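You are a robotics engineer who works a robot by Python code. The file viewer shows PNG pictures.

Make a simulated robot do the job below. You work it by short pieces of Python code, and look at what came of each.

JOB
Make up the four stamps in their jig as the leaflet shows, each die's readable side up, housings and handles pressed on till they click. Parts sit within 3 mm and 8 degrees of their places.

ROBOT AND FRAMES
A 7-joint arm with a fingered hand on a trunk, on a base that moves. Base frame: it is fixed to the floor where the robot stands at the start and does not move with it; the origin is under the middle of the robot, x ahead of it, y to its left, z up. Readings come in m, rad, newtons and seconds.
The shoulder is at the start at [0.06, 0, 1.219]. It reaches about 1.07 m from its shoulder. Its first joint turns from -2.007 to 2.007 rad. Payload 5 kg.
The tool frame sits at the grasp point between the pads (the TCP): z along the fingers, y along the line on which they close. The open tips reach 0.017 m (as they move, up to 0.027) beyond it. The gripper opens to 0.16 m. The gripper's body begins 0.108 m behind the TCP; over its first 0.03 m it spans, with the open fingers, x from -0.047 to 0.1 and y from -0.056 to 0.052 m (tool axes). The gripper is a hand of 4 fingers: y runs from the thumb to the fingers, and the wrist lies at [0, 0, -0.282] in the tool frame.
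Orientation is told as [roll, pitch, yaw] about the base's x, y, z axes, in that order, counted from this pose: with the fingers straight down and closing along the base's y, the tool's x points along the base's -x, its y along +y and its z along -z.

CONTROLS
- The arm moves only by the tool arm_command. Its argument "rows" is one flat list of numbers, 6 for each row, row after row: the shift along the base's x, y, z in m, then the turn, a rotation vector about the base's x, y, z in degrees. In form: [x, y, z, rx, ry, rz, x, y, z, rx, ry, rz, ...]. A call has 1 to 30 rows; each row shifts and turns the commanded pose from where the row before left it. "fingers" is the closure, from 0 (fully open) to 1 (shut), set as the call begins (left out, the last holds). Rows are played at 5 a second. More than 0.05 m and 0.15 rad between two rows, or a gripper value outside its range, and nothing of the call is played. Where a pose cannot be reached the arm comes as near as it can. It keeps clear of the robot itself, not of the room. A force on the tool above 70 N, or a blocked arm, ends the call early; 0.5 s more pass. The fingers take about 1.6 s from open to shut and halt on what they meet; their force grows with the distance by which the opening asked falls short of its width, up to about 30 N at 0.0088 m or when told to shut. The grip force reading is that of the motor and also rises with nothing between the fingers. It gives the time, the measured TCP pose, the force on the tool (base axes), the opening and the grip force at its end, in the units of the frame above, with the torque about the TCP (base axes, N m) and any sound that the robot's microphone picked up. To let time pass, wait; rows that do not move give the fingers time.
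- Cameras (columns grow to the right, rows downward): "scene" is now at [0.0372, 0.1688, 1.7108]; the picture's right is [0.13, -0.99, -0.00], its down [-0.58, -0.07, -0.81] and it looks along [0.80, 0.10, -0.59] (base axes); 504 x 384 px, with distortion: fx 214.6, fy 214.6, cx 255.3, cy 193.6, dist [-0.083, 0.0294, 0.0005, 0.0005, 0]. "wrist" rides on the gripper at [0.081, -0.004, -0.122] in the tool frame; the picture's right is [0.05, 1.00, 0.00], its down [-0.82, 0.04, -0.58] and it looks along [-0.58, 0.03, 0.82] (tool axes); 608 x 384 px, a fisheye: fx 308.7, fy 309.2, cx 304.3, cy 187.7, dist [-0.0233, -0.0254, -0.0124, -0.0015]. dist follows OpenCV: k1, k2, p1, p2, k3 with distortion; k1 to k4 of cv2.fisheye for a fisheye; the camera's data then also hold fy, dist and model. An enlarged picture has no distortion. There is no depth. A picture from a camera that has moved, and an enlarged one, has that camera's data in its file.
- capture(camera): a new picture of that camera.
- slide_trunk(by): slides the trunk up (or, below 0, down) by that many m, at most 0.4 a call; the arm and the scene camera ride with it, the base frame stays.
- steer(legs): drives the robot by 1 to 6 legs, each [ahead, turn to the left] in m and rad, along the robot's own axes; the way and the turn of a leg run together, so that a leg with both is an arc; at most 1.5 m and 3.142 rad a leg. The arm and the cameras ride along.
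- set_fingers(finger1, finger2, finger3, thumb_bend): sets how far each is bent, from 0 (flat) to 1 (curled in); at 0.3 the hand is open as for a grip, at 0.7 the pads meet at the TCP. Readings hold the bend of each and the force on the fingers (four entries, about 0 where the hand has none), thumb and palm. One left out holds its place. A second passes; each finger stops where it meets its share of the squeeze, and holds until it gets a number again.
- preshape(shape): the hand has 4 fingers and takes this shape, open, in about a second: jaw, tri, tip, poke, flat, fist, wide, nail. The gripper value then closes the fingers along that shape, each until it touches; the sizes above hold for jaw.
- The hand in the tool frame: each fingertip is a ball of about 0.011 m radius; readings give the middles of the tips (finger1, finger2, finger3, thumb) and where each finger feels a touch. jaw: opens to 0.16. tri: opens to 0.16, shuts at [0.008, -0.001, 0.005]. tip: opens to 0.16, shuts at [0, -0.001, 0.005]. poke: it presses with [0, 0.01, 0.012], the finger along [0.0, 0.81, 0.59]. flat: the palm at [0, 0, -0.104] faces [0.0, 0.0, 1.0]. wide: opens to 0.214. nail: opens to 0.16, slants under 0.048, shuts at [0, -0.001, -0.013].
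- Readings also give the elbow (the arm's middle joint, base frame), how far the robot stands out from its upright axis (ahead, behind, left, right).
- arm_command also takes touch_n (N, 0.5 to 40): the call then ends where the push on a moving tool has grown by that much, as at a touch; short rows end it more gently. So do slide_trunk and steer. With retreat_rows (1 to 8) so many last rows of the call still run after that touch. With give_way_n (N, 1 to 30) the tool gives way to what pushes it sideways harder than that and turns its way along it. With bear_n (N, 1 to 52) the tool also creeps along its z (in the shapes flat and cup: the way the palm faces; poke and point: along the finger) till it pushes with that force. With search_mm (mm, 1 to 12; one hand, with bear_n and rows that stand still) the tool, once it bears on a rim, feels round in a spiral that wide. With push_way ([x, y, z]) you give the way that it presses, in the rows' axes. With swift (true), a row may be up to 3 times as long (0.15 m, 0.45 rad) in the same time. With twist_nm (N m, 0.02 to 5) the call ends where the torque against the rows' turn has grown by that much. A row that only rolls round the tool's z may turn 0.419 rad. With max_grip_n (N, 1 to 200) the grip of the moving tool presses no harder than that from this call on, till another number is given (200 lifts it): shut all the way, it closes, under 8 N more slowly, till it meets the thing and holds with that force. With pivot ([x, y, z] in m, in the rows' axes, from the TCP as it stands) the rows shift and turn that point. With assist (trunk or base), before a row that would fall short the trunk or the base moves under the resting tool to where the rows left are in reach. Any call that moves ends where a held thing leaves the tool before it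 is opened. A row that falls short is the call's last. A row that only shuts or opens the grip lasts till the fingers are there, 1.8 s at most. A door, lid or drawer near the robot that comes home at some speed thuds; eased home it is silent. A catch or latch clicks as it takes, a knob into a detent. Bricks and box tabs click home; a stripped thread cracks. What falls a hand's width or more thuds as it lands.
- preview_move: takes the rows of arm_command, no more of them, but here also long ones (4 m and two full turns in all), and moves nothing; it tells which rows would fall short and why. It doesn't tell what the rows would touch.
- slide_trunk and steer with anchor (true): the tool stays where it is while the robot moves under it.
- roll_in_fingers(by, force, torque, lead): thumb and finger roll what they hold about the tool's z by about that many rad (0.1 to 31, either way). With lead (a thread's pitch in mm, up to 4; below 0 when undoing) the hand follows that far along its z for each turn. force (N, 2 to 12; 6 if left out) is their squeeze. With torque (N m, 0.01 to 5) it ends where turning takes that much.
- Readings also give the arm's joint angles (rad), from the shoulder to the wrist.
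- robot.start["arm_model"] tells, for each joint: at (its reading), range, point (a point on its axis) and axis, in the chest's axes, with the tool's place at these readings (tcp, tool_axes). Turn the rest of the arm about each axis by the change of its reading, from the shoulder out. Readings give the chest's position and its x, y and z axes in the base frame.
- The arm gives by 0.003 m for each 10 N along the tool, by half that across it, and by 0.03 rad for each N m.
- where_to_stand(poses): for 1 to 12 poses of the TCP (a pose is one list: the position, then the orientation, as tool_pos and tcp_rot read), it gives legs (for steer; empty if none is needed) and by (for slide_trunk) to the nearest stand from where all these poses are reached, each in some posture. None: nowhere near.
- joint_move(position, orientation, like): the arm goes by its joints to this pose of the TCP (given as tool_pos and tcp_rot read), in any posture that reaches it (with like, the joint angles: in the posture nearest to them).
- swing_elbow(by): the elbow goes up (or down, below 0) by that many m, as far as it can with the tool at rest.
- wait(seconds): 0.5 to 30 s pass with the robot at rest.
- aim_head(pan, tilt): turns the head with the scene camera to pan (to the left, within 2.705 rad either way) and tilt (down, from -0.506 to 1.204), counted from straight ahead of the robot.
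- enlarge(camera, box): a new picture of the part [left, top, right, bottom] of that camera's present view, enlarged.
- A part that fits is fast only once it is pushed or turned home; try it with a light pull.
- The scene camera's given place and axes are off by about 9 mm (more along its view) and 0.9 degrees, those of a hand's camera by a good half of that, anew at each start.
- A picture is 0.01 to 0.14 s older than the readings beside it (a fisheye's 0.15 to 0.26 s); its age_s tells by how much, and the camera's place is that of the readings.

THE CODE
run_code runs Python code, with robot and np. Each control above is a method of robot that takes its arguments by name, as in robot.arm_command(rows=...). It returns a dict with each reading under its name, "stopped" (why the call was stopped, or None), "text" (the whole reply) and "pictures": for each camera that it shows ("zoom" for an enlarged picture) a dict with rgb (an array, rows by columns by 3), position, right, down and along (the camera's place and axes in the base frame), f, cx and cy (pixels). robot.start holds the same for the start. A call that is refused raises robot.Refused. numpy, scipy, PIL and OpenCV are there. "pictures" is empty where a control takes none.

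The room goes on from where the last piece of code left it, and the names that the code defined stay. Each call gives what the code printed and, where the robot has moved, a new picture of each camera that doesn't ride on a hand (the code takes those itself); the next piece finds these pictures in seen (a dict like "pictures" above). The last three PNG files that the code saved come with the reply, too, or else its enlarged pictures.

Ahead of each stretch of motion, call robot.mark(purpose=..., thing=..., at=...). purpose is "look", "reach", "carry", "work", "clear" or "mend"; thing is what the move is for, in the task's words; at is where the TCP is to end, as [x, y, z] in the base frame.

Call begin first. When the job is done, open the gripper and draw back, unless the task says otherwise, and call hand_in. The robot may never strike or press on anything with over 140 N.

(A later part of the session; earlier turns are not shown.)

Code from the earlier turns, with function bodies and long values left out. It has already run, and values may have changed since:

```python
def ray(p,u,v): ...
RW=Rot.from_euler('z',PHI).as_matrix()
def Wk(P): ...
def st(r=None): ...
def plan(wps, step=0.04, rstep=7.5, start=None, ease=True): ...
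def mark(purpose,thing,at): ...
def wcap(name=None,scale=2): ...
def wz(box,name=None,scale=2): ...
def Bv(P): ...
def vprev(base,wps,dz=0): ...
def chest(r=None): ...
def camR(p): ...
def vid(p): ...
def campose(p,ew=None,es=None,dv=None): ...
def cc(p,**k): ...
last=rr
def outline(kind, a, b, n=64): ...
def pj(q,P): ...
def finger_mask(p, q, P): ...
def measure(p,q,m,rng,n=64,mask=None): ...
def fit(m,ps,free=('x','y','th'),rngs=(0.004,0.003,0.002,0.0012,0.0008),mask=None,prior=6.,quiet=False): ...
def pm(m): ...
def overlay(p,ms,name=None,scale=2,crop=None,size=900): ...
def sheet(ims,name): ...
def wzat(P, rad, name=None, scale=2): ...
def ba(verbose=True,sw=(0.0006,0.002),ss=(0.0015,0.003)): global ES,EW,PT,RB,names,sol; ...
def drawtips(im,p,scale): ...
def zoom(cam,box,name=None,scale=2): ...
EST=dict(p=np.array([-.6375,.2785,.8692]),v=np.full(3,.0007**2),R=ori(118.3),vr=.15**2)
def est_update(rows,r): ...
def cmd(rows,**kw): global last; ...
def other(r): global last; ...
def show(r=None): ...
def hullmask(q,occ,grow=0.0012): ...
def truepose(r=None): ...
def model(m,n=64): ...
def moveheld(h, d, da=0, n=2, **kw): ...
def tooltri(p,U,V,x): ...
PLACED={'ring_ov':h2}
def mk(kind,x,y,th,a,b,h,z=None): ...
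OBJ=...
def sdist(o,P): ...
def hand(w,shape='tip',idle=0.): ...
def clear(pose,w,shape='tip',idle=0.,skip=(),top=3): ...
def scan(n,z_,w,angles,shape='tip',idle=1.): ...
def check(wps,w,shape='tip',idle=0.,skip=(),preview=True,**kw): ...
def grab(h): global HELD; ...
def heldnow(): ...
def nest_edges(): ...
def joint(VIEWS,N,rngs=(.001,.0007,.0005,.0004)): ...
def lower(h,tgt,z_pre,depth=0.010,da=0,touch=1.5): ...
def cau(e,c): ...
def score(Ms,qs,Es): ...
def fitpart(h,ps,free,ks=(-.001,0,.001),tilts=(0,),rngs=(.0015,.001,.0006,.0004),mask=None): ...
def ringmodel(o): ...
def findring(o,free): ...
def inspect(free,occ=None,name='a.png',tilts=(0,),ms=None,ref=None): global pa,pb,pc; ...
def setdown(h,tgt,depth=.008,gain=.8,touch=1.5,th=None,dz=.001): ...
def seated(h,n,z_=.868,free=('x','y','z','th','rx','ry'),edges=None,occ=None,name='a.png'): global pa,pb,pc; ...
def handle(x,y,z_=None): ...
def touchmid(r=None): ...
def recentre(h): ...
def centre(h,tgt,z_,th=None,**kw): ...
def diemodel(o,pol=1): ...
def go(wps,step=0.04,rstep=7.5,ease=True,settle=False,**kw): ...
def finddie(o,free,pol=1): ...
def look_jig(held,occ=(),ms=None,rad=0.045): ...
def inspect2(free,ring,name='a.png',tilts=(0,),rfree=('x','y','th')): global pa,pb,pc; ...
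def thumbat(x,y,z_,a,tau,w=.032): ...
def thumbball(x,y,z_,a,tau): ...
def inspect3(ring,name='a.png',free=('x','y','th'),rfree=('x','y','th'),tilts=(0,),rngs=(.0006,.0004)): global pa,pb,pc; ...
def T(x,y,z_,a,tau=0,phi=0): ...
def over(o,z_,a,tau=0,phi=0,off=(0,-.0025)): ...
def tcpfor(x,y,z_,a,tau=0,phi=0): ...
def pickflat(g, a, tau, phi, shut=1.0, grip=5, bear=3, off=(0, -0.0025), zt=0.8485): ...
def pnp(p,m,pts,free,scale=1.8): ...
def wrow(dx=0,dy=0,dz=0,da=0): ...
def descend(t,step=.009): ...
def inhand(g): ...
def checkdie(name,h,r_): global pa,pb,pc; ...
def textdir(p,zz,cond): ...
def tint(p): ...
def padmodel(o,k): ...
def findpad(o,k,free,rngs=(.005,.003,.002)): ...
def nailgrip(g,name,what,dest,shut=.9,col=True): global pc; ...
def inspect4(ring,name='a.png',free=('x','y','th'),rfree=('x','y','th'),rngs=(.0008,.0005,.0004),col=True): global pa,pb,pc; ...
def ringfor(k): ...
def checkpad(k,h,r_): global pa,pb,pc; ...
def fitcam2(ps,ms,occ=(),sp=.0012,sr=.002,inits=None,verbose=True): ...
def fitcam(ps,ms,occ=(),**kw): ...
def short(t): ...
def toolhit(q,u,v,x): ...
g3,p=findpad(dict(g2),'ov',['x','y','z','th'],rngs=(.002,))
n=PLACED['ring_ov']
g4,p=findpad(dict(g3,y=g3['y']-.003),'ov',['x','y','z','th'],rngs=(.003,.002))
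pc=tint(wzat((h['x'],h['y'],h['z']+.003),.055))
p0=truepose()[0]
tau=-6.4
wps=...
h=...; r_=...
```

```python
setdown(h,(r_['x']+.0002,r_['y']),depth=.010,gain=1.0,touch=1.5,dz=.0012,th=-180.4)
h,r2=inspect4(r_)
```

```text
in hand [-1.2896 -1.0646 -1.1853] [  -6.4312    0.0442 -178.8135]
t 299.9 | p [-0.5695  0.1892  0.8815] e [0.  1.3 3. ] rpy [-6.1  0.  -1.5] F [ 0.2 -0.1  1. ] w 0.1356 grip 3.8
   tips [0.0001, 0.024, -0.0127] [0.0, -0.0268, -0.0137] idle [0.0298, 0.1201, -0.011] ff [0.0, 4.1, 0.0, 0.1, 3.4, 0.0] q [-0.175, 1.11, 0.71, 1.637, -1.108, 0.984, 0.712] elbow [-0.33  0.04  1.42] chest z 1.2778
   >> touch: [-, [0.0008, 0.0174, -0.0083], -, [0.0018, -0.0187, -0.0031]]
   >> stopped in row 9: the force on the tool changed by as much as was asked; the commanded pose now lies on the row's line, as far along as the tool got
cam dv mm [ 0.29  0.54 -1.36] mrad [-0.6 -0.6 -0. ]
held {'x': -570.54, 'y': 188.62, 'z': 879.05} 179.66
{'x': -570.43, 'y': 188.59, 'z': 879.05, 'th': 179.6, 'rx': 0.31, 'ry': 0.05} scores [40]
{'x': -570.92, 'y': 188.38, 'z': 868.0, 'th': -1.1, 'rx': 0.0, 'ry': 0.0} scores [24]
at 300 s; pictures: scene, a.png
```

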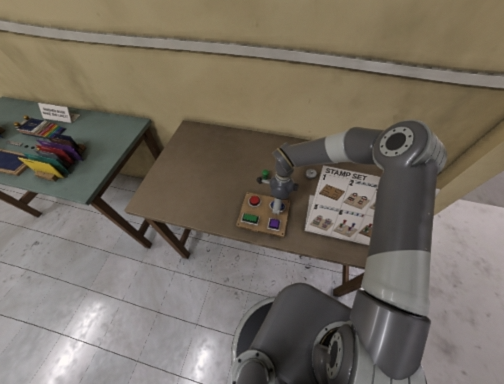

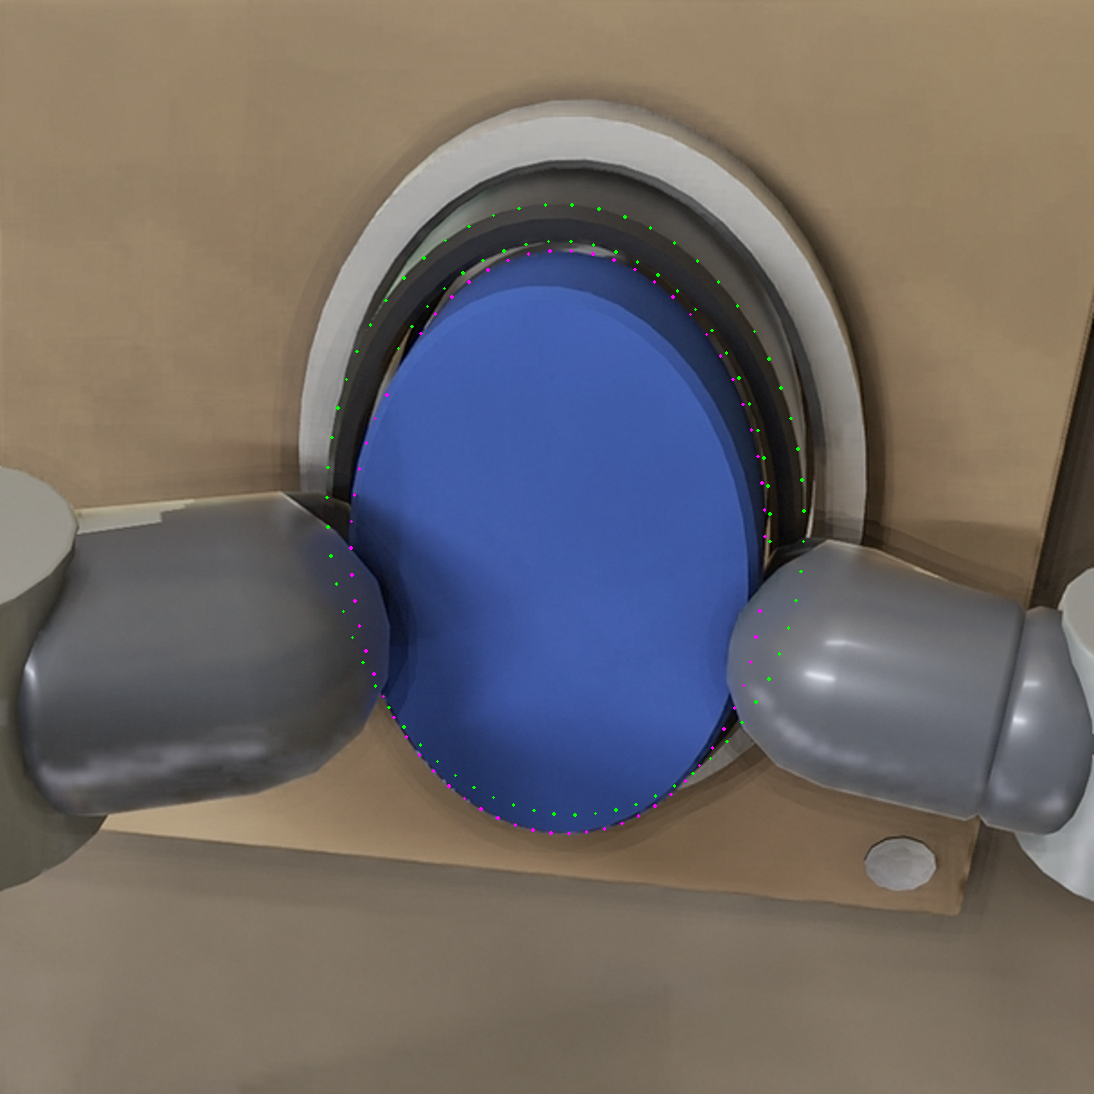

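```python
mark('clear','blue pad',(h['x'],h['y'],.91))
cmd([wrow(dz=.0006),wrow(dz=.0004),wrow(dz=.0004),wrow(dz=.0004)]+list(plan([T(-.5695,.19,.895,-1.5,-5),T(-.569,.195,.915,-1.5,0)],step=.012,start=(st()[0]+[0,0,.0018],st()[1]))[0])+[[0]*6]*2,fingers=.77)
g=checkpad('ov',h,r2)
zoom('scene',[232,183,300,245],'b.png',2)
wz([40,0,420,300],'c.png',2)
```

```text
t 302.8 | p [-0.5691  0.1951  0.9151] e [-0.3  0.4  0.1] rpy [-0.   0.2 -1.5] F [ 0.8 -0.5  0.3] w 0.0356 grip 0.2
   tips [0.0, 0.0277, -0.0124] [0.0003, -0.0302, -0.0136] idle [0.0302, 0.1238, -0.0147] ff [0.1, 0.1, 0.1, 0.1, 0.0, 0.0] q [-0.168, 0.995, 0.709, 1.744, -1.134, 0.888, 0.831] elbow [-0.33  0.02  1.46] chest z 1.2778
   >> mean force: [0.13, -0.17, -0.14]
cam dv mm [-1.09 -0.25 -1.05] mrad [-0.7  0.2 -0.6]
{'x': -571.52, 'y': 188.13, 'z': 878.0, 'th': 179.01, 'rx': 0.0, 'ry': 0.0} scores [37]
{'x': -571.0, 'y': 188.42, 'z': 868.0, 'th': -0.94, 'rx': 0.0, 'ry': 0.0} scores [37]
at 303 s; pictures: scene, a.png, b.png, c.png
```

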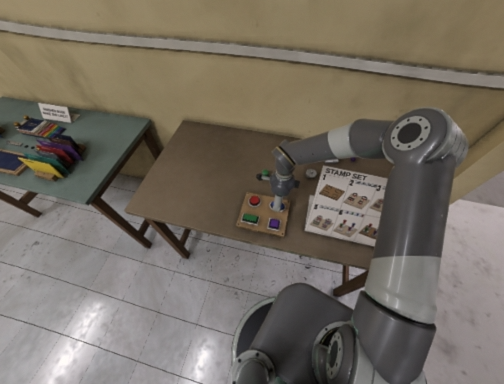

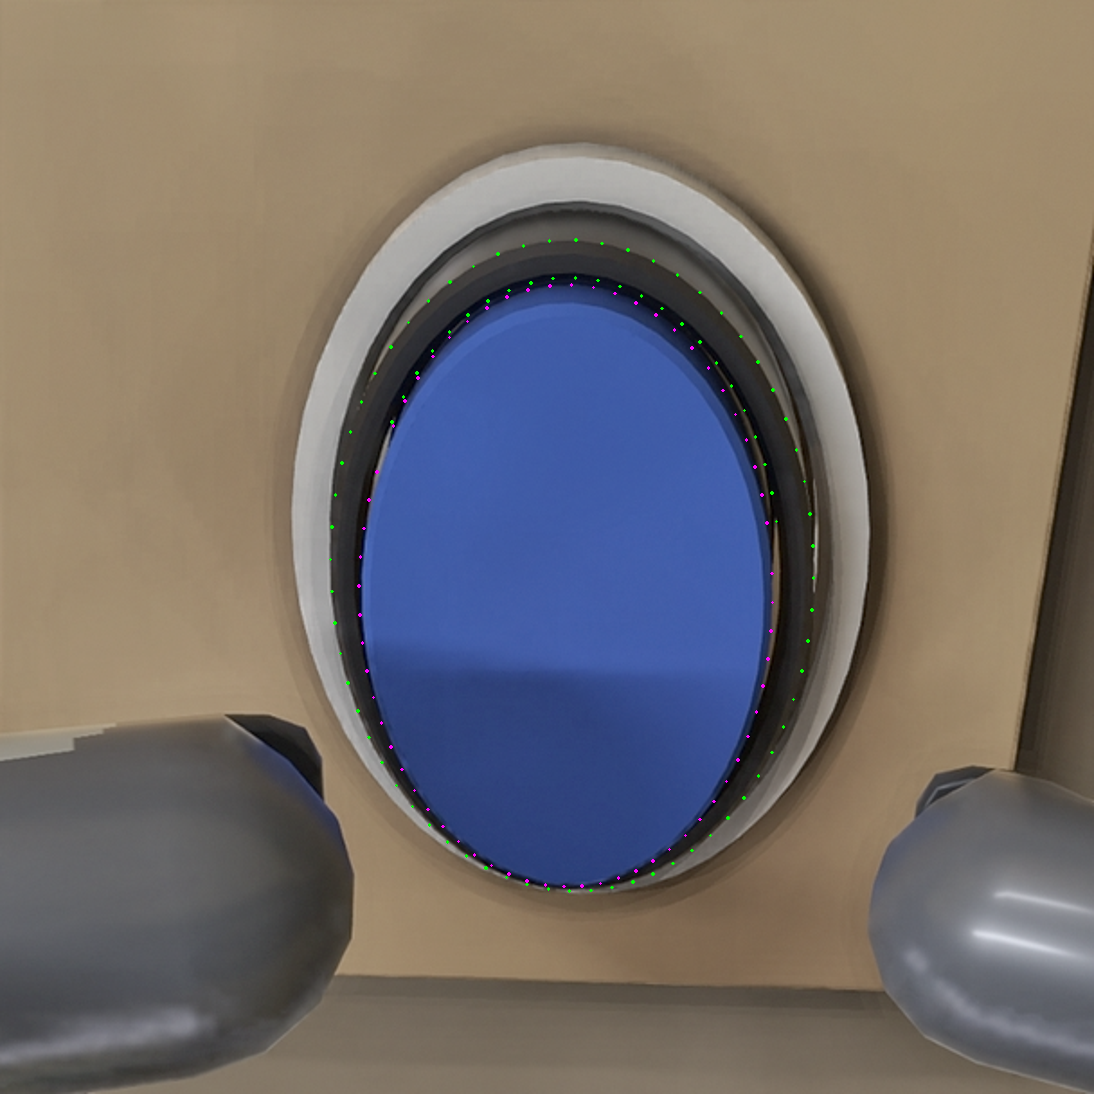

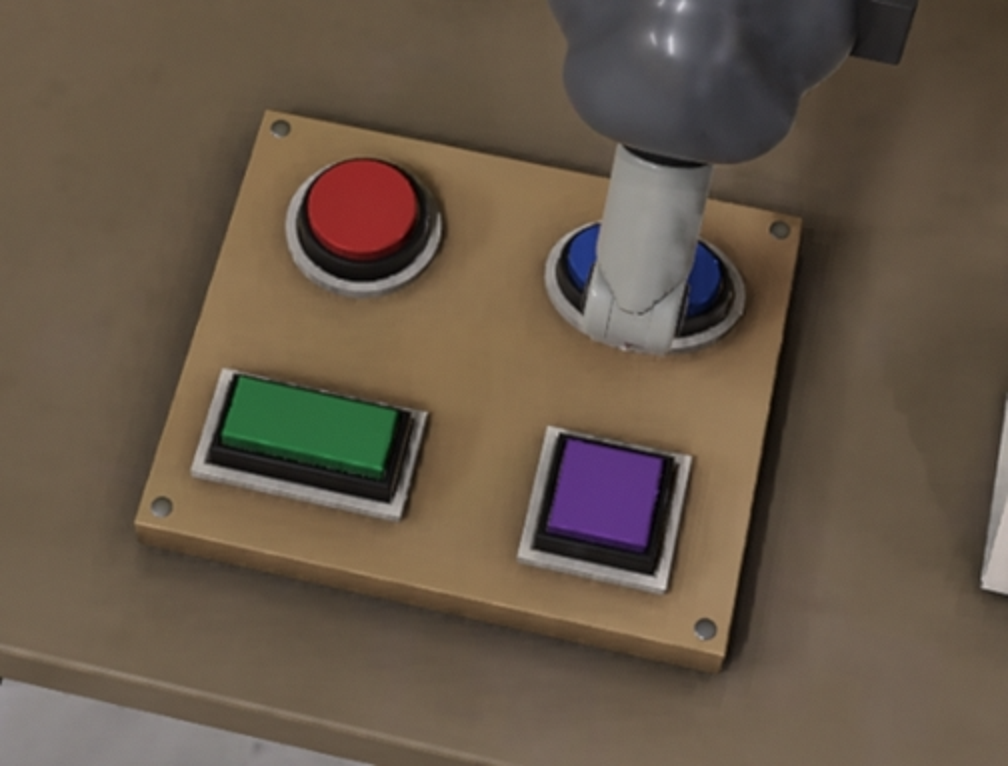

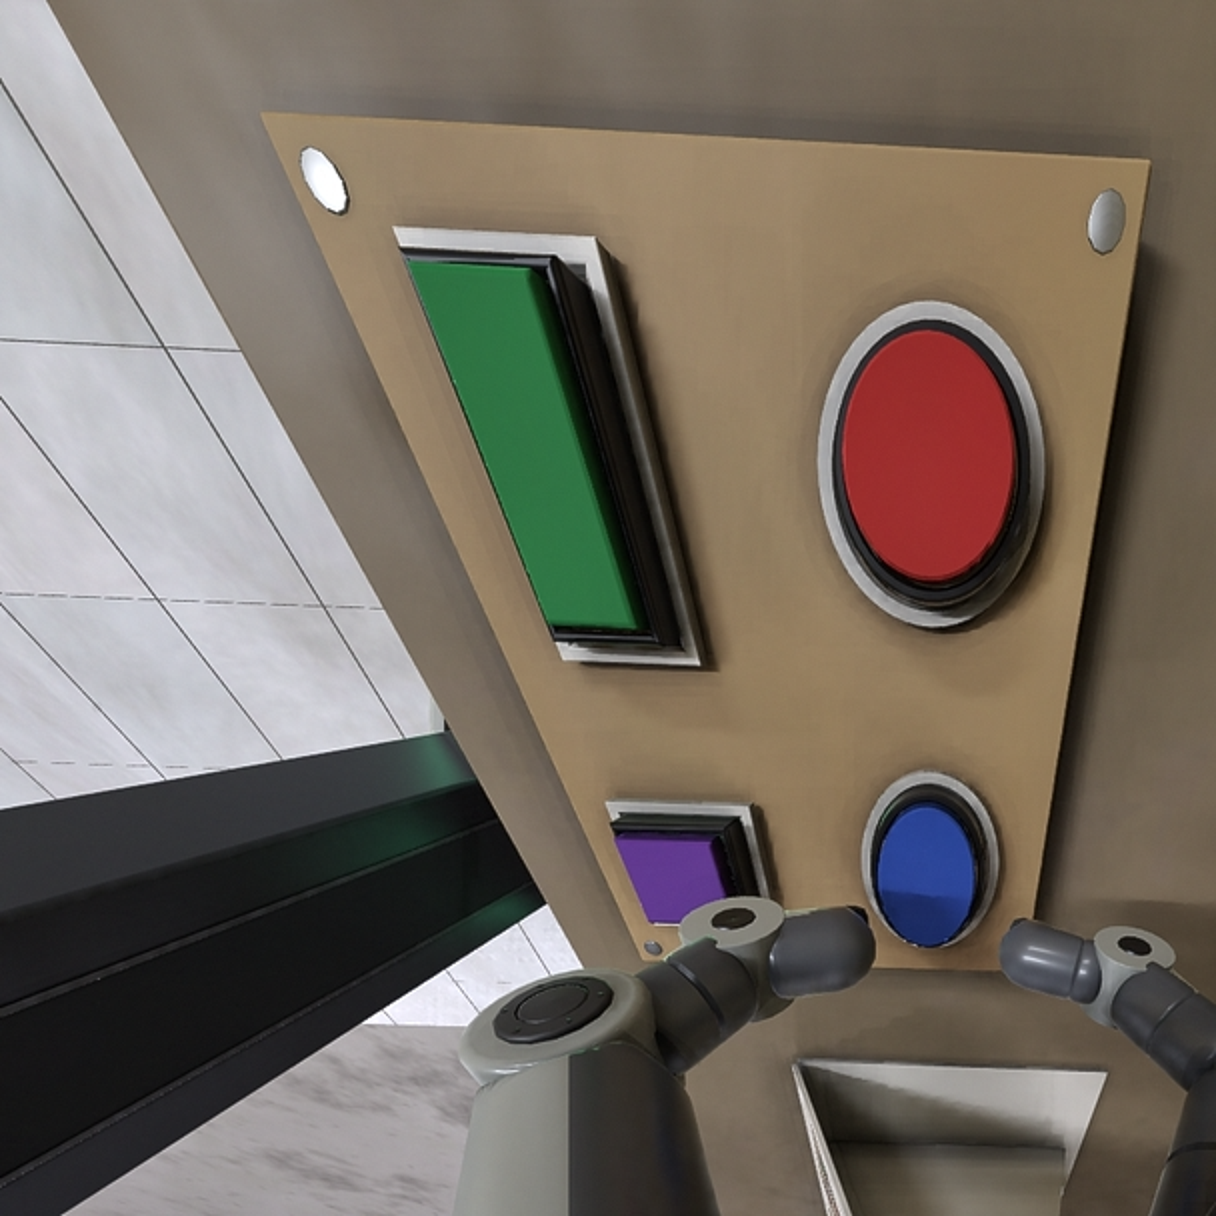

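```python
cp,ch=chest()
for d in (.12,.15,.18,.2):
    b=(cp[0]+d*np.cos(np.radians(ch)),cp[1]+d*np.sin(np.radians(ch)),ch)
    print(d,short(vprev(b,[(-.58,.3,.95,10),(-.45,.45,.95,30),(-.341,.548,.92,60),(-.341,.548,.865,60),(-.2194,.584,.95,60),(-.2194,.584,.87,60)])))
for k in ('ov','ro','sq','re'):
    o=OBJ['hou_'+k]
    print(k,[(a,clear((o['x'],o['y'],.867,a),.026,'nail',0,skip=('hou_'+k,'peg_'+k),top=1)[0][:2],clear((o['x'],o['y'],.867,a),.008,'nail',.6,skip=('hou_'+k,'peg_'+k),top=1)[0][0]) for a in range(-120,211,30)])
```

```text
0.12 row 5, 6 (row 5: the arm is stretched; short by 0.046 m and 0.0 rad
0.15 OK
0.18 OK
0.2 OK
ov [(-120, (2.0, 'hou_ro'), -7.3), (-90, (-0.3, 'peg_ro'), -6.9), (-60, (24.9, 'hou_ro'), 20.6), (-30, (31.4, 'han_re'), 31.4), (0, (57.4, 'han_re'), 57.4), (30, (75.8, 'han_re'), 75.8), (60, (55.9, 'hou_ro'), 58.3), (90, (38.7, 'han_re'), 37.1), (120, (-17.2, 'han_re'), -12.3), (150, (-23.2, 'han_re'), -11.8), (180, (25.5, 'han_re'), 24.9), (210, (48.4, 'hou_ro'), 42.6)]
ro [(-120, (2.5, 'hou_sq'), -8.5), (-90, (2.5, 'hou_sq'), -8.5), (-60, (8.2, 'hou_re'), 7.0), (-30, (4.5, 'hou_re'), 7.8), (0, (16.8, 'hou_re'), 17.1), (30, (34.0, 'hou_sq'), 37.7), (60, (2.0, 'hou_ov'), -8.5), (90, (-0.3, 'peg_ov'), -8.5), (120, (25.5, 'hou_ov'), 19.2), (150, (39.2, 'leaf'), 31.1), (180, (17.4, 'leaf'), 14.5), (210, (17.6, 'leaf'), 14.2)]
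sq [(-120, (18.6, 'han_ov'), 15.1), (-90, (-11.4, 'han_ov'), -17.4), (-60, (-11.2, 'han_ov'), -17.4), (-30, (4.6, 'hou_re'), 8.1), (0, (2.0, 'hou_re'), -5.3), (30, (2.0, 'hou_re'), -5.3), (60, (2.3, 'hou_ro'), -8.5), (90, (2.0, 'hou_ro'), -8.5), (120, (4.1, 'han_ov'), 6.5), (150, (4.9, 'leaf'), 6.5), (180, (-3.6, 'leaf'), 6.5), (210, (-1.7, 'leaf'), 6.5)]
re [(-120, (1.0, 'han_ov'), 10.3), (-90, (-22.5, 'han_sq'), -15.4), (-60, (-26.8, 'han_sq'), -15.2), (-30, (2.7, 'wall'), 15.7), (0, (1.0, 'wall'), 16.0), (30, (2.7, 'wall'), 15.7), (60, (37.5, 'wall'), 45.0), (90, (33.1, 'han_sq'), 33.1), (120, (4.0, 'hou_ro'), 5.9), (150, (2.5, 'hou_ro'), 3.8), (180, (2.0, 'hou_sq'), 2.0), (210, (-3.5, 'han_ov'), 1.6)]
at 303 s; pictures: scene
```

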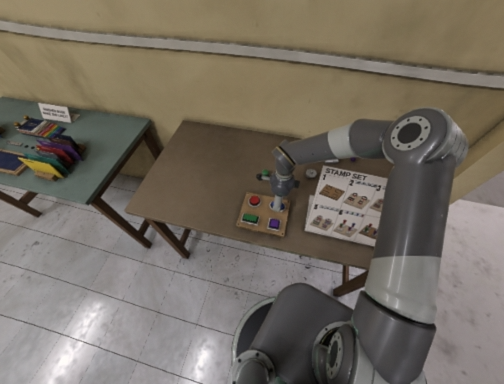

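```python
o=OBJ['hou_ov']
mark('reach','oval housing',(o['x'],o['y'],.867))
other(robot.steer(legs=[[.18,0]])); print(chest(),last['raw'])
EST['p']=Wk(last['raw'][0]); EST['v']=np.full(3,1e-6); last['tool_pos']=list(last['raw'][0])
wps=[T(-.56,.43,.912,-3,.5),over(o,.897,-5,.8)]
check(wps,.028,'nail',0.,skip=(),step=.03)
go(wps,step=.03,settle=True,fingers=.83)
wcap('w.png')
p=wzat((o['x'],o['y'],.865),.055,'a.png',1.8)
```

```text
t 304.8 | p [-0.514   0.3662  0.9149] e [ 55.1 171.1  -0.5] rpy [-0.1  0.3 -1.5] F [ 0.1 -0.4  0.3] w 0.0356 grip 0.0
   tips [0.0, 0.0277, -0.0124] [0.0003, -0.0302, -0.0136] idle [0.0302, 0.1238, -0.0147] ff [0.1, 0.0, 0.0, 0.1, 0.0, 0.0] q [-0.168, 0.997, 0.71, 1.744, -1.134, 0.888, 0.829] elbow [-0.28  0.19  1.47] chest z 1.2785
(array([-0.3189, -0.206 ,  1.2785]), np.float64(72.27813167751759)) ([1.2265, 0.242, 0.9146], [-0.003, 0.007, -2.712])
5 rows; [('peg_ov', (23.5, 'thumb', [-0.576, 0.449, 0.897, -5.0])), ('hou_ov', (28.8, 'finger', [-0.576, 0.449, 0.897, -5.0])), ('han_re', (63.7, 'thumb', [-0.576, 0.449, 0.897, -5.0])), ('hou_ro', (68.8, 'idle', [-0.514, 0.366, 0.915, -1.52]))]
every row is in reach
t 306.4 | p [-0.5768  0.4487  0.8971] e [-1.5 -1.1  0.1] rpy [ 0.8  0.  -4.9] F [-0.4  0.6  0.9] w 0.0269 grip 0.0
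   tips [0.0001, 0.024, -0.0124] [-0.0004, -0.0269, -0.0137] idle [0.0299, 0.1225, -0.0122] ff [0.0, 0.1, 0.1, 0.0, 0.0, 0.1] q [-0.342, 1.175, 0.667, 1.335, -1.103, 1.054, 0.709] elbow [-0.34  0.22  1.4 ] chest z 1.2785
   >> mean force: [0.05, 0.01, -0.24]
at 306 s; pictures: scene, w.png, a.png
```

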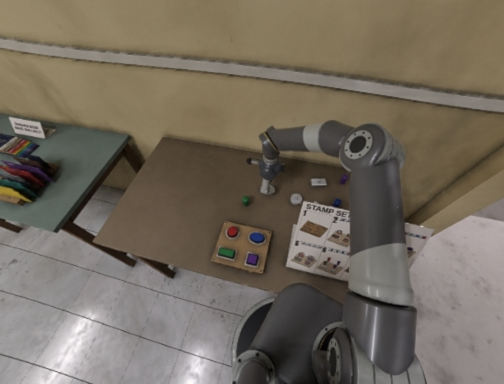

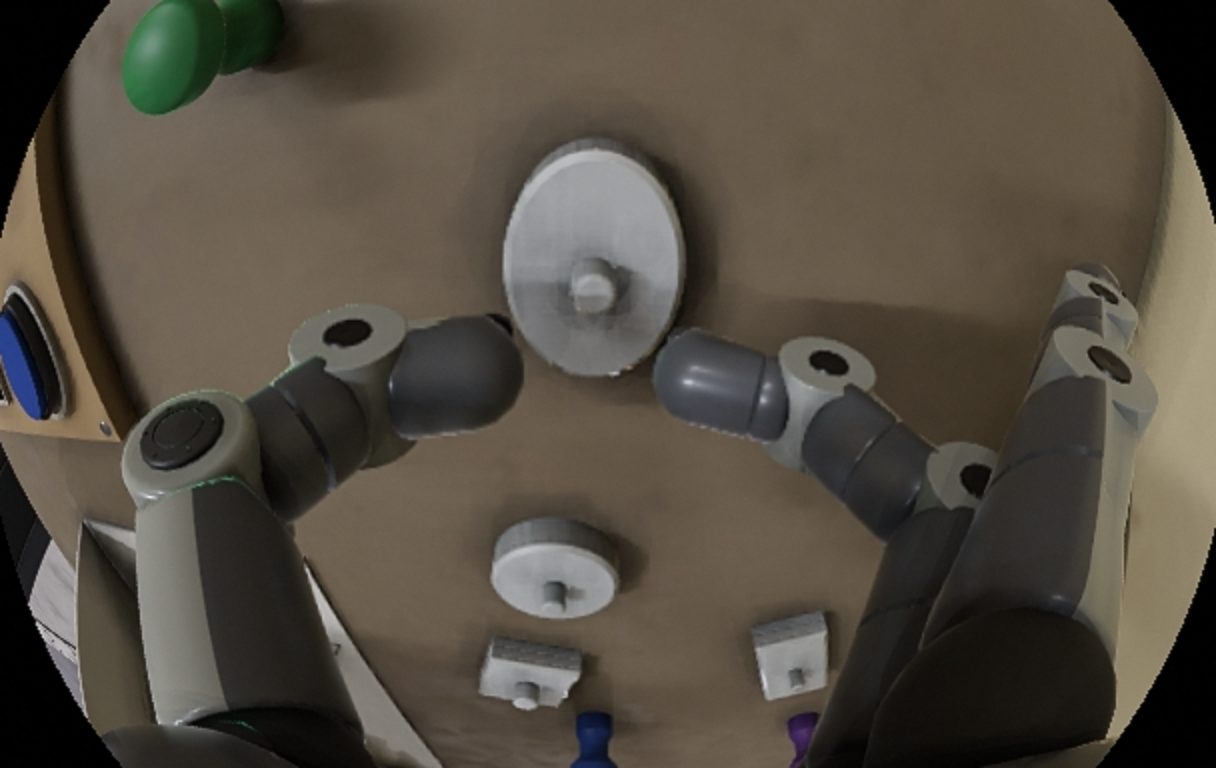

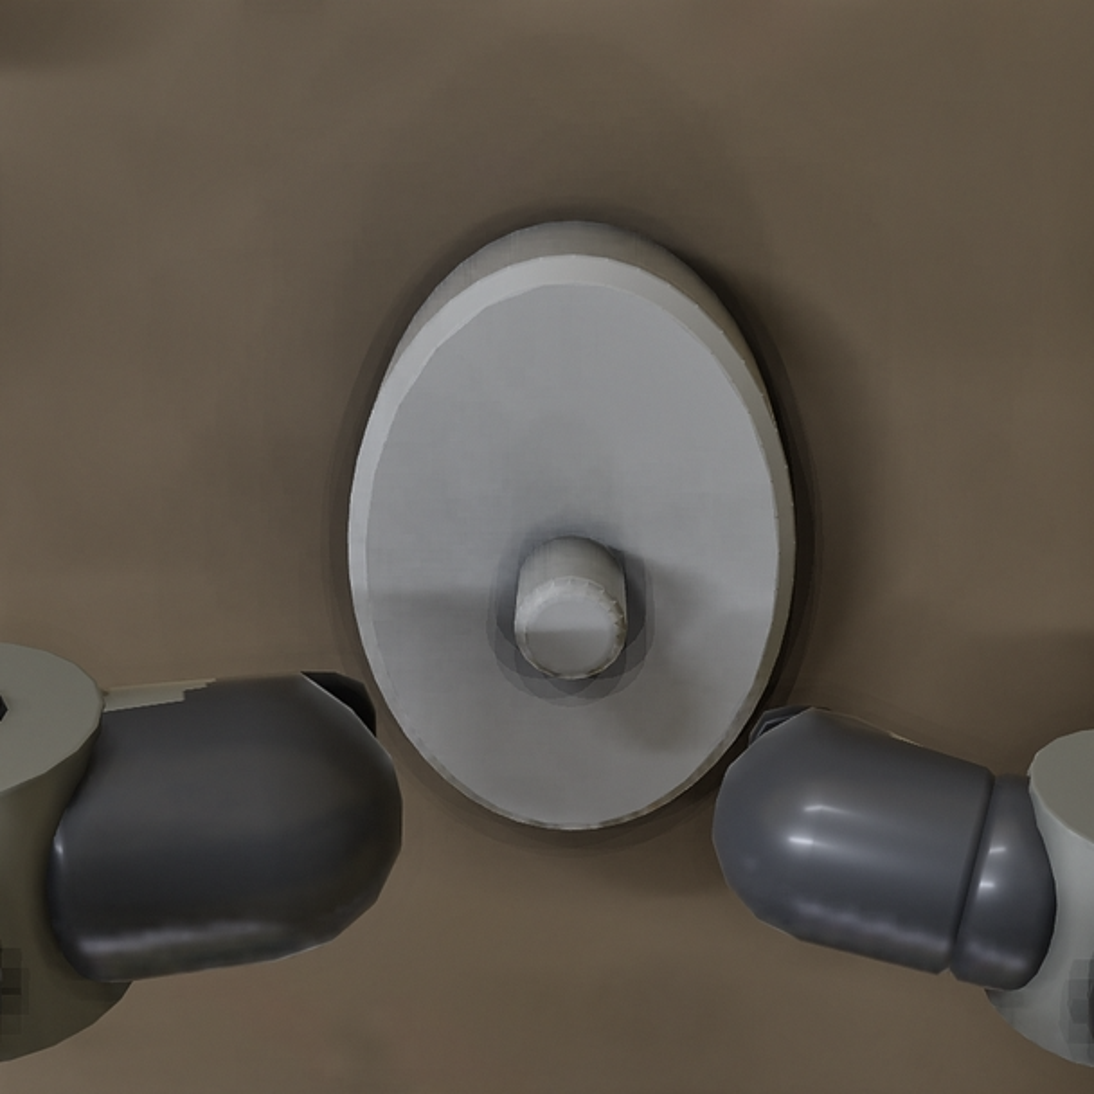

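```python
def houmodel(o,**kw):
    m=dict(o,rx=0.,ry=0.,h=.015,w1=.002,h1=.017,w2=.012,h2=.027); m.update(kw)
    m['edges']=[((0,0.,1),'front',1),((0,'h',1),'back',1),((0,'h',1),'front',0),(('w1','h1',1),'front',0),(('w2','h1',1,0),'front',0),(('w2','h2',1,0),'back',1)]
    return m
m=houmodel(dict(o,z=.8508))
m=fit(dict(m,edges=m['edges'][:2]),[p],['x','y','th','a','b'],rngs=(.004,.003,.002,.001))
m=houmodel(m)
q=cc(p)
# heights from picked points on the middle line
def along(u,v,P0,dirv):
    o_,d_=ray(q,u/1.8,v/1.8); o_=Wk(o_); d_=d_@RW; s=np.linalg.lstsq(np.c_[d_,-np.array(dirv)],np.array(P0)-o_,rcond=None)[0]; return s[1]
xv=np.array([np.cos(np.radians(m['th'])),np.sin(np.radians(m['th'])),0]); c=np.array([m['x'],m['y'],m['z']])
print('wall',along(575,255,c-xv*m['a']/2,[0,0,1]),'peg foot',along(572,536,c-xv*.006,[0,0,1]),'peg top',along(571,577,c-xv*.006,[0,0,1]),along(571,630,c,[0,0,1]))
m=fit(m,[p],['x','y','th','a','b','h','w1','h1','w2','h2'],rngs=(.0015,.001,.0007,.0005)); overlay(p,[m],'a.png',scale=1.8)
pr=wzat((-.4353,.4237,.865),.05,'b.png',1.6)
```

```text
{'x': -578.52, 'y': 448.2, 'th': -3.08, 'a': 69.65, 'b': 50.05, 'h': 15.0, 'z': 850.8, 'rx': 0.0, 'ry': 0.0, 'w1': 2.0, 'h1': 17.0, 'w2': 12.0, 'h2': 27.0, 'n': 60, 'med': 0.1}
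wall 0.014102397287049285 peg foot 0.017103401108892965 peg top 0.027280952859182285 0.027575399560302923
{'x': -578.13, 'y': 448.16, 'th': -3.17, 'a': 70.42, 'b': 50.4, 'h': 13.92, 'z': 850.8, 'rx': 0.0, 'ry': 0.0, 'w1': 2.18, 'h1': 15.87, 'w2': 11.88, 'h2': 26.82, 'n': 129, 'med': 0.15}
at 306 s; pictures: a.png, b.png
```

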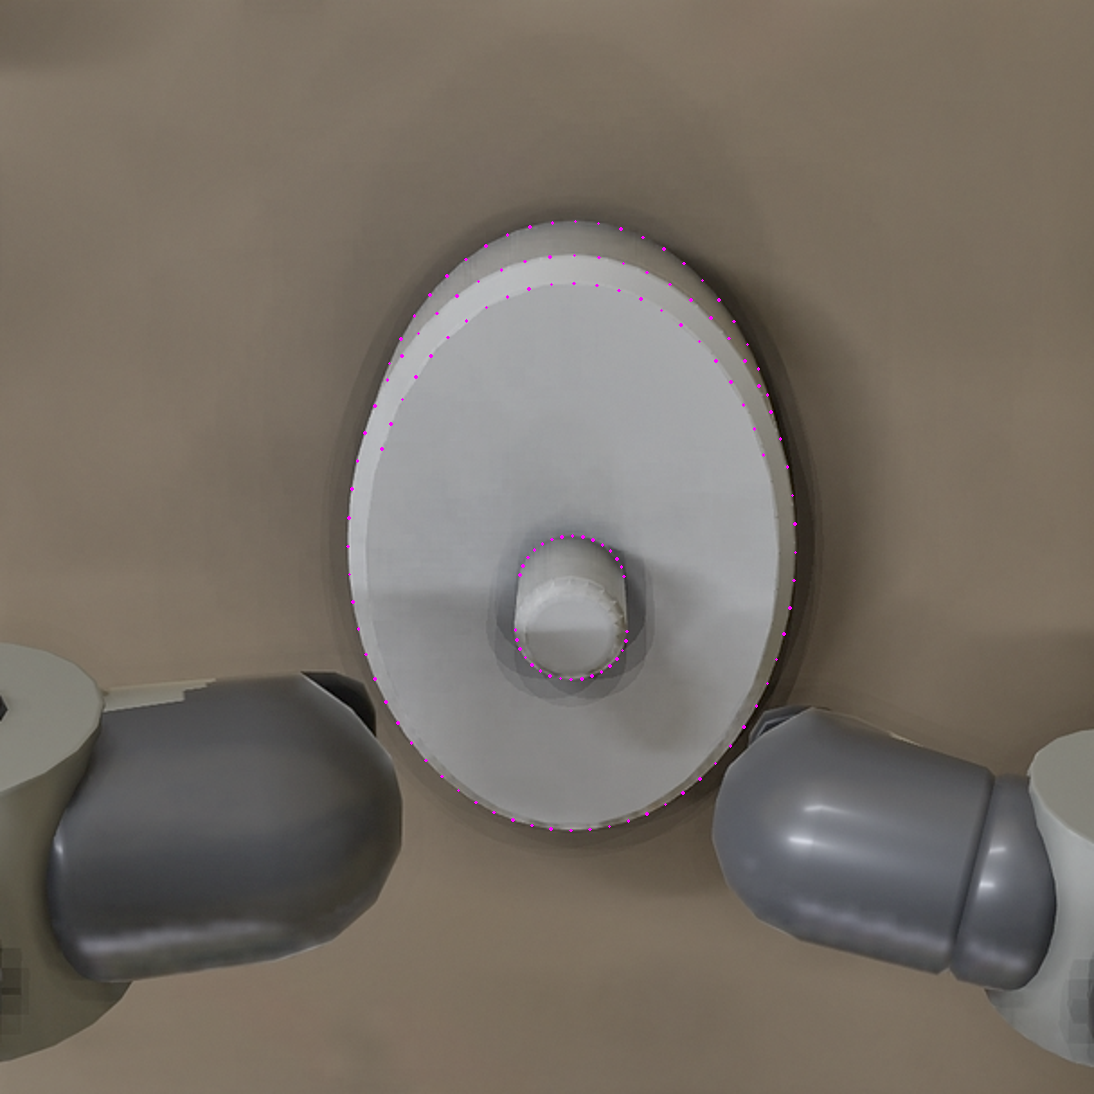

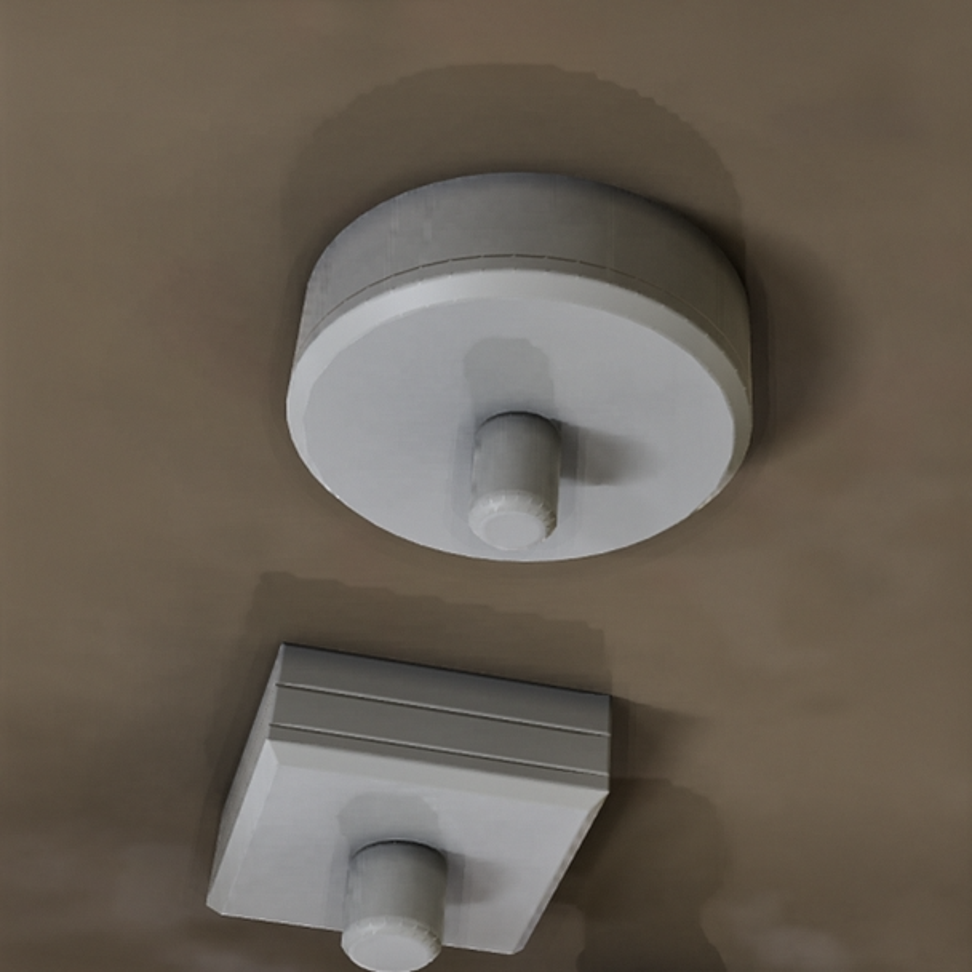

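```python
g=m; TAU=1.2
t=over(g,.8668,g['th'],TAU,0,off=(0,-.002))
p0=st()[0]
rows=plan([(t[0],t[1],t[2]+.012)+t[3:],t],step=.008,ease=False)[0]
cmd(list(rows)+[wrow(dz=-.001)]*4,touch_n=2)
p=wzat((g['x'],g['y'],.862),.055); g2=fitpart(g,[p],['x','y','z','th']); overlay(p,[g2],'a.png',scale=1.6); inhand(g2)
```

```text
t 309.0 | p [-0.5785  0.4497  0.8653] e [-0.8 -0.7  2.5] rpy [ 1.1 -0.2 -3.5] F [-0.2 -0.1  0.3] w 0.0274 grip 0.1
   tips [0.0001, 0.024, -0.0124] [0.0007, -0.0253, -0.0144] idle [0.0301, 0.1236, -0.0135] ff [0.0, 0.3, 0.0, 0.0, 0.3, 0.1] q [-0.356, 1.241, 0.661, 1.302, -1.147, 1.026, 0.719] elbow [-0.34  0.22  1.38] chest z 1.2789
   >> touch: [-, [0.0067, 0.0178, -0.0008], -, [-0.0007, -0.024, -0.0016]]
   >> stopped in row 8: the force on the tool changed by as much as was asked; the commanded pose now lies on the row's line, as far along as the tool got
{'x': -577.83, 'y': 447.73, 'z': 851.54, 'th': -3.25, 'rx': 0.0, 'ry': 0.0} scores [83, 83, 83]
part in hand [  0.7661  -2.1446 -13.7172] turn 0.2847591342638873
at 309 s; pictures: scene, a.png
```

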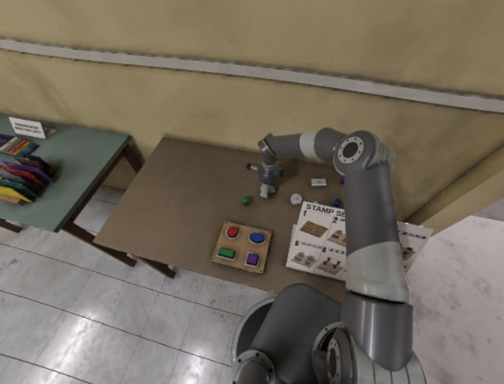

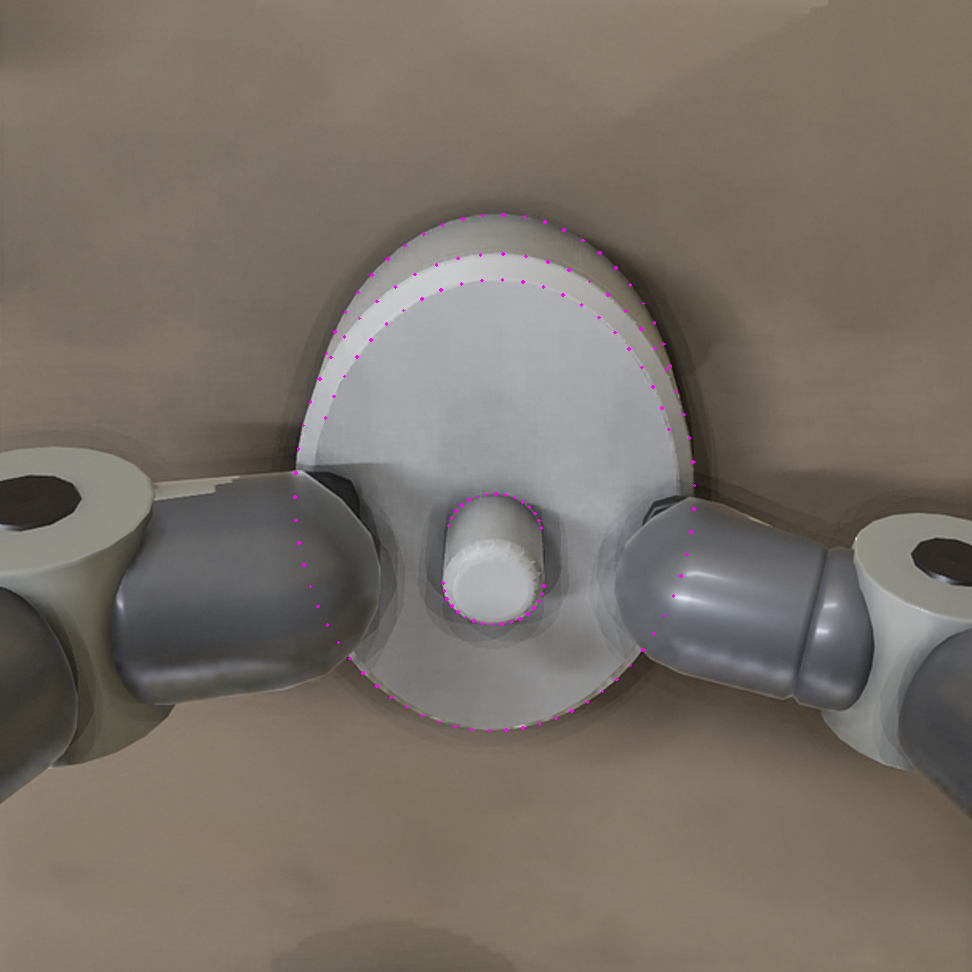

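```python
def peggrip(g,k,what,dest,grip=10):
    global pc
    cmd([wrow(dz=.0003),[0]*6],fingers=1.0,max_grip_n=grip)
    if not(last['finger forces'][1]>2 and last['finger forces'][4]>2): print('WEAK GRIP'); return None
    grab(g); OBJ.pop('hou_'+k,None); OBJ.pop('peg_'+k,None)
    mark('carry',what,dest)
    cmd([wrow(dz=.002),wrow(dz=.006),wrow(dz=.009),wrow(dz=.008),[0]*6])
    h=heldnow(); pc=wzat((h['x'],h['y'],h['z']+.012),.055)
    h=fitpart(h,[pc],['x','y','z','rx','ry']+(['th'] if k!='ro' else []),rngs=(.002,.0012,.0007,.0004)); overlay(pc,[h],'a.png',scale=1.6); inhand(h); return h
n=PLACED['ring_ov']
h=peggrip(g2,'ov','oval housing',(n['x'],n['y'],.889))
```

```text
t 309.9 | p [-0.5782  0.45    0.8649] e [ 0.8  0.8 -1.3] rpy [ 1.1 -0.2 -3.5] F [0.3 0.6 0.1] w 0.0118 grip 0.0
   tips [-0.0001, 0.015, -0.0112] [-0.0001, -0.02, -0.0138] idle [0.0302, 0.1218, -0.0118] ff [0.0, 0.9, 0.0, 0.0, 0.9, 0.1] q [-0.356, 1.241, 0.661, 1.3, -1.147, 1.028, 0.717] elbow [-0.34  0.22  1.37] chest z 1.2789
   >> touch: [-, [0.0, 0.0084, -0.009], -, [-0.0003, -0.0204, -0.0022]]
WEAK GRIP
at 310 s; pictures: scene
```

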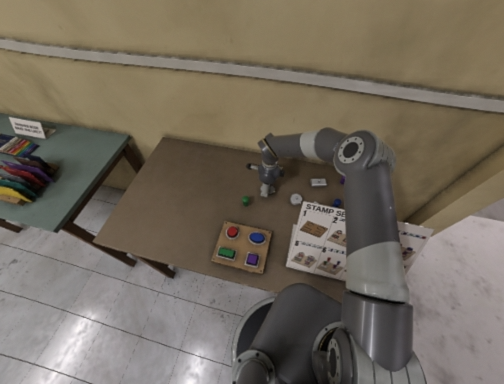

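```python
cmd([[0]*6]*2)
p=wzat((g['x'],g['y'],.862),.055); g2=fitpart(g2,[p],['x','y','z','th'],rngs=(.003,.002,.001,.0006,.0004)); overlay(p,[g2],'a.png',scale=1.6); inhand(g2)
```

```text
t 310.9 | p [-0.5781  0.4501  0.8648] e [ 0.4  0.3 -0.5] rpy [ 1.1 -0.2 -3.5] F [ 0.  -0.4  0. ] w 0.008 grip 10.0
   tips [0.0009, 0.0137, -0.0116] [-0.0003, -0.0157, -0.0153] idle [0.0296, 0.1091, -0.0023] ff [0.1, 7.7, 0.1, 0.0, 7.4, 0.0] q [-0.356, 1.239, 0.661, 1.3, -1.147, 1.028, 0.717] elbow [-0.34  0.22  1.37] chest z 1.2789
   >> mean force: [0.07, 0.33, 0.67]
   >> touch: [-, [-0.0002, 0.0059, -0.012], -, [0.0002, -0.0058, -0.0135]]
{'x': -578.15, 'y': 448.8, 'z': 851.81, 'th': -2.28, 'rx': 0.0, 'ry': 0.0} scores [70, 70, 70]
part in hand [ -0.0233  -1.5048 -12.9262] turn 1.2475854793386927
at 311 s; pictures: scene, a.png
```

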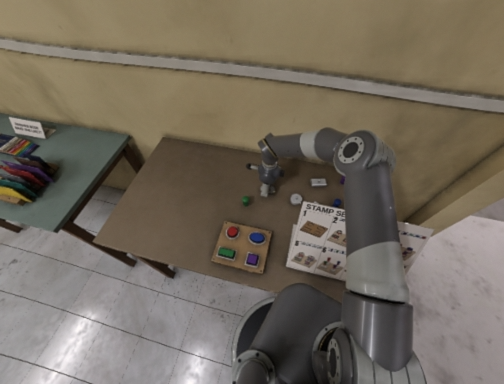

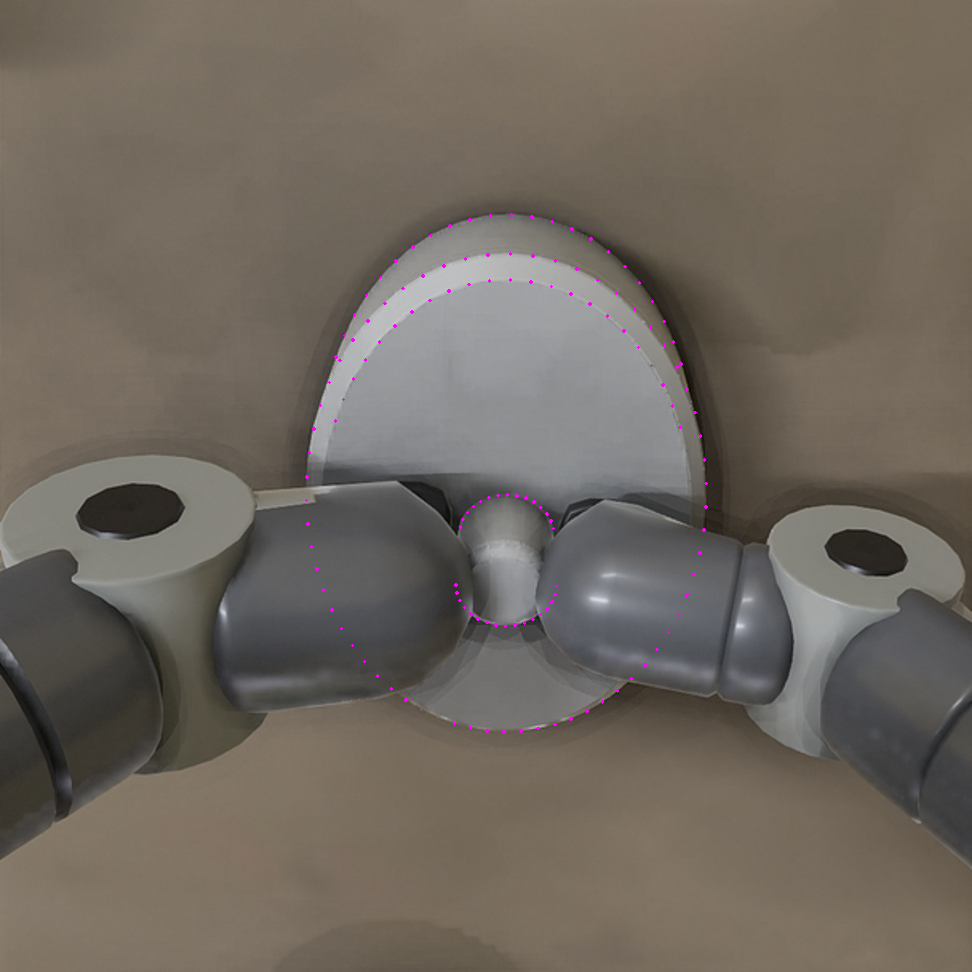

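```python
def lifthou(g,k,what,dest):
    global pc
    grab(g); OBJ.pop('hou_'+k,None); OBJ.pop('peg_'+k,None)
    mark('carry',what,dest)
    cmd([wrow(dz=.002),wrow(dz=.006),wrow(dz=.009),wrow(dz=.008),[0]*6])
    h=heldnow(); pc=wzat((h['x'],h['y'],h['z']+.012),.055)
    h=fitpart(h,[pc],['x','y','z','rx','ry']+(['th'] if k!='ro' else []),rngs=(.002,.0012,.0007,.0004)); overlay(pc,[h],'a.png',scale=1.6); inhand(h); return h
h=lifthou(g2,'ov','oval housing',(n['x'],n['y'],.889))
```

```text
in hand [ -0.0233  -1.5048 -12.9262] [-1.0839  0.2363  1.2433]
t 312.2 | p [-0.5781  0.4503  0.89  ] e [0.2 0.9 0.7] rpy [ 1.1 -0.2 -3.5] F [ 0.8  0.2 -0.7] w 0.0075 grip 9.7
   tips [0.0009, 0.0137, -0.0116] [-0.0003, -0.0157, -0.0153] idle [0.0304, 0.0944, 0.0048] ff [0.0, 7.6, 0.0, 0.0, 7.4, 0.1] q [-0.347, 1.194, 0.67, 1.321, -1.129, 1.054, 0.7] elbow [-0.34  0.22  1.39] chest z 1.2789
   >> touch: [-, [0.0, 0.0064, -0.0119], -, [-0.0005, -0.0066, -0.0129]]
{'x': -578.18, 'y': 449.06, 'z': 876.84, 'th': -2.49, 'rx': 0.69, 'ry': 0.06} scores [65, 65, 65]
part in hand [ -0.0945  -1.4704 -13.0923] turn 1.039639482330942
at 312 s; pictures: scene, a.png
```

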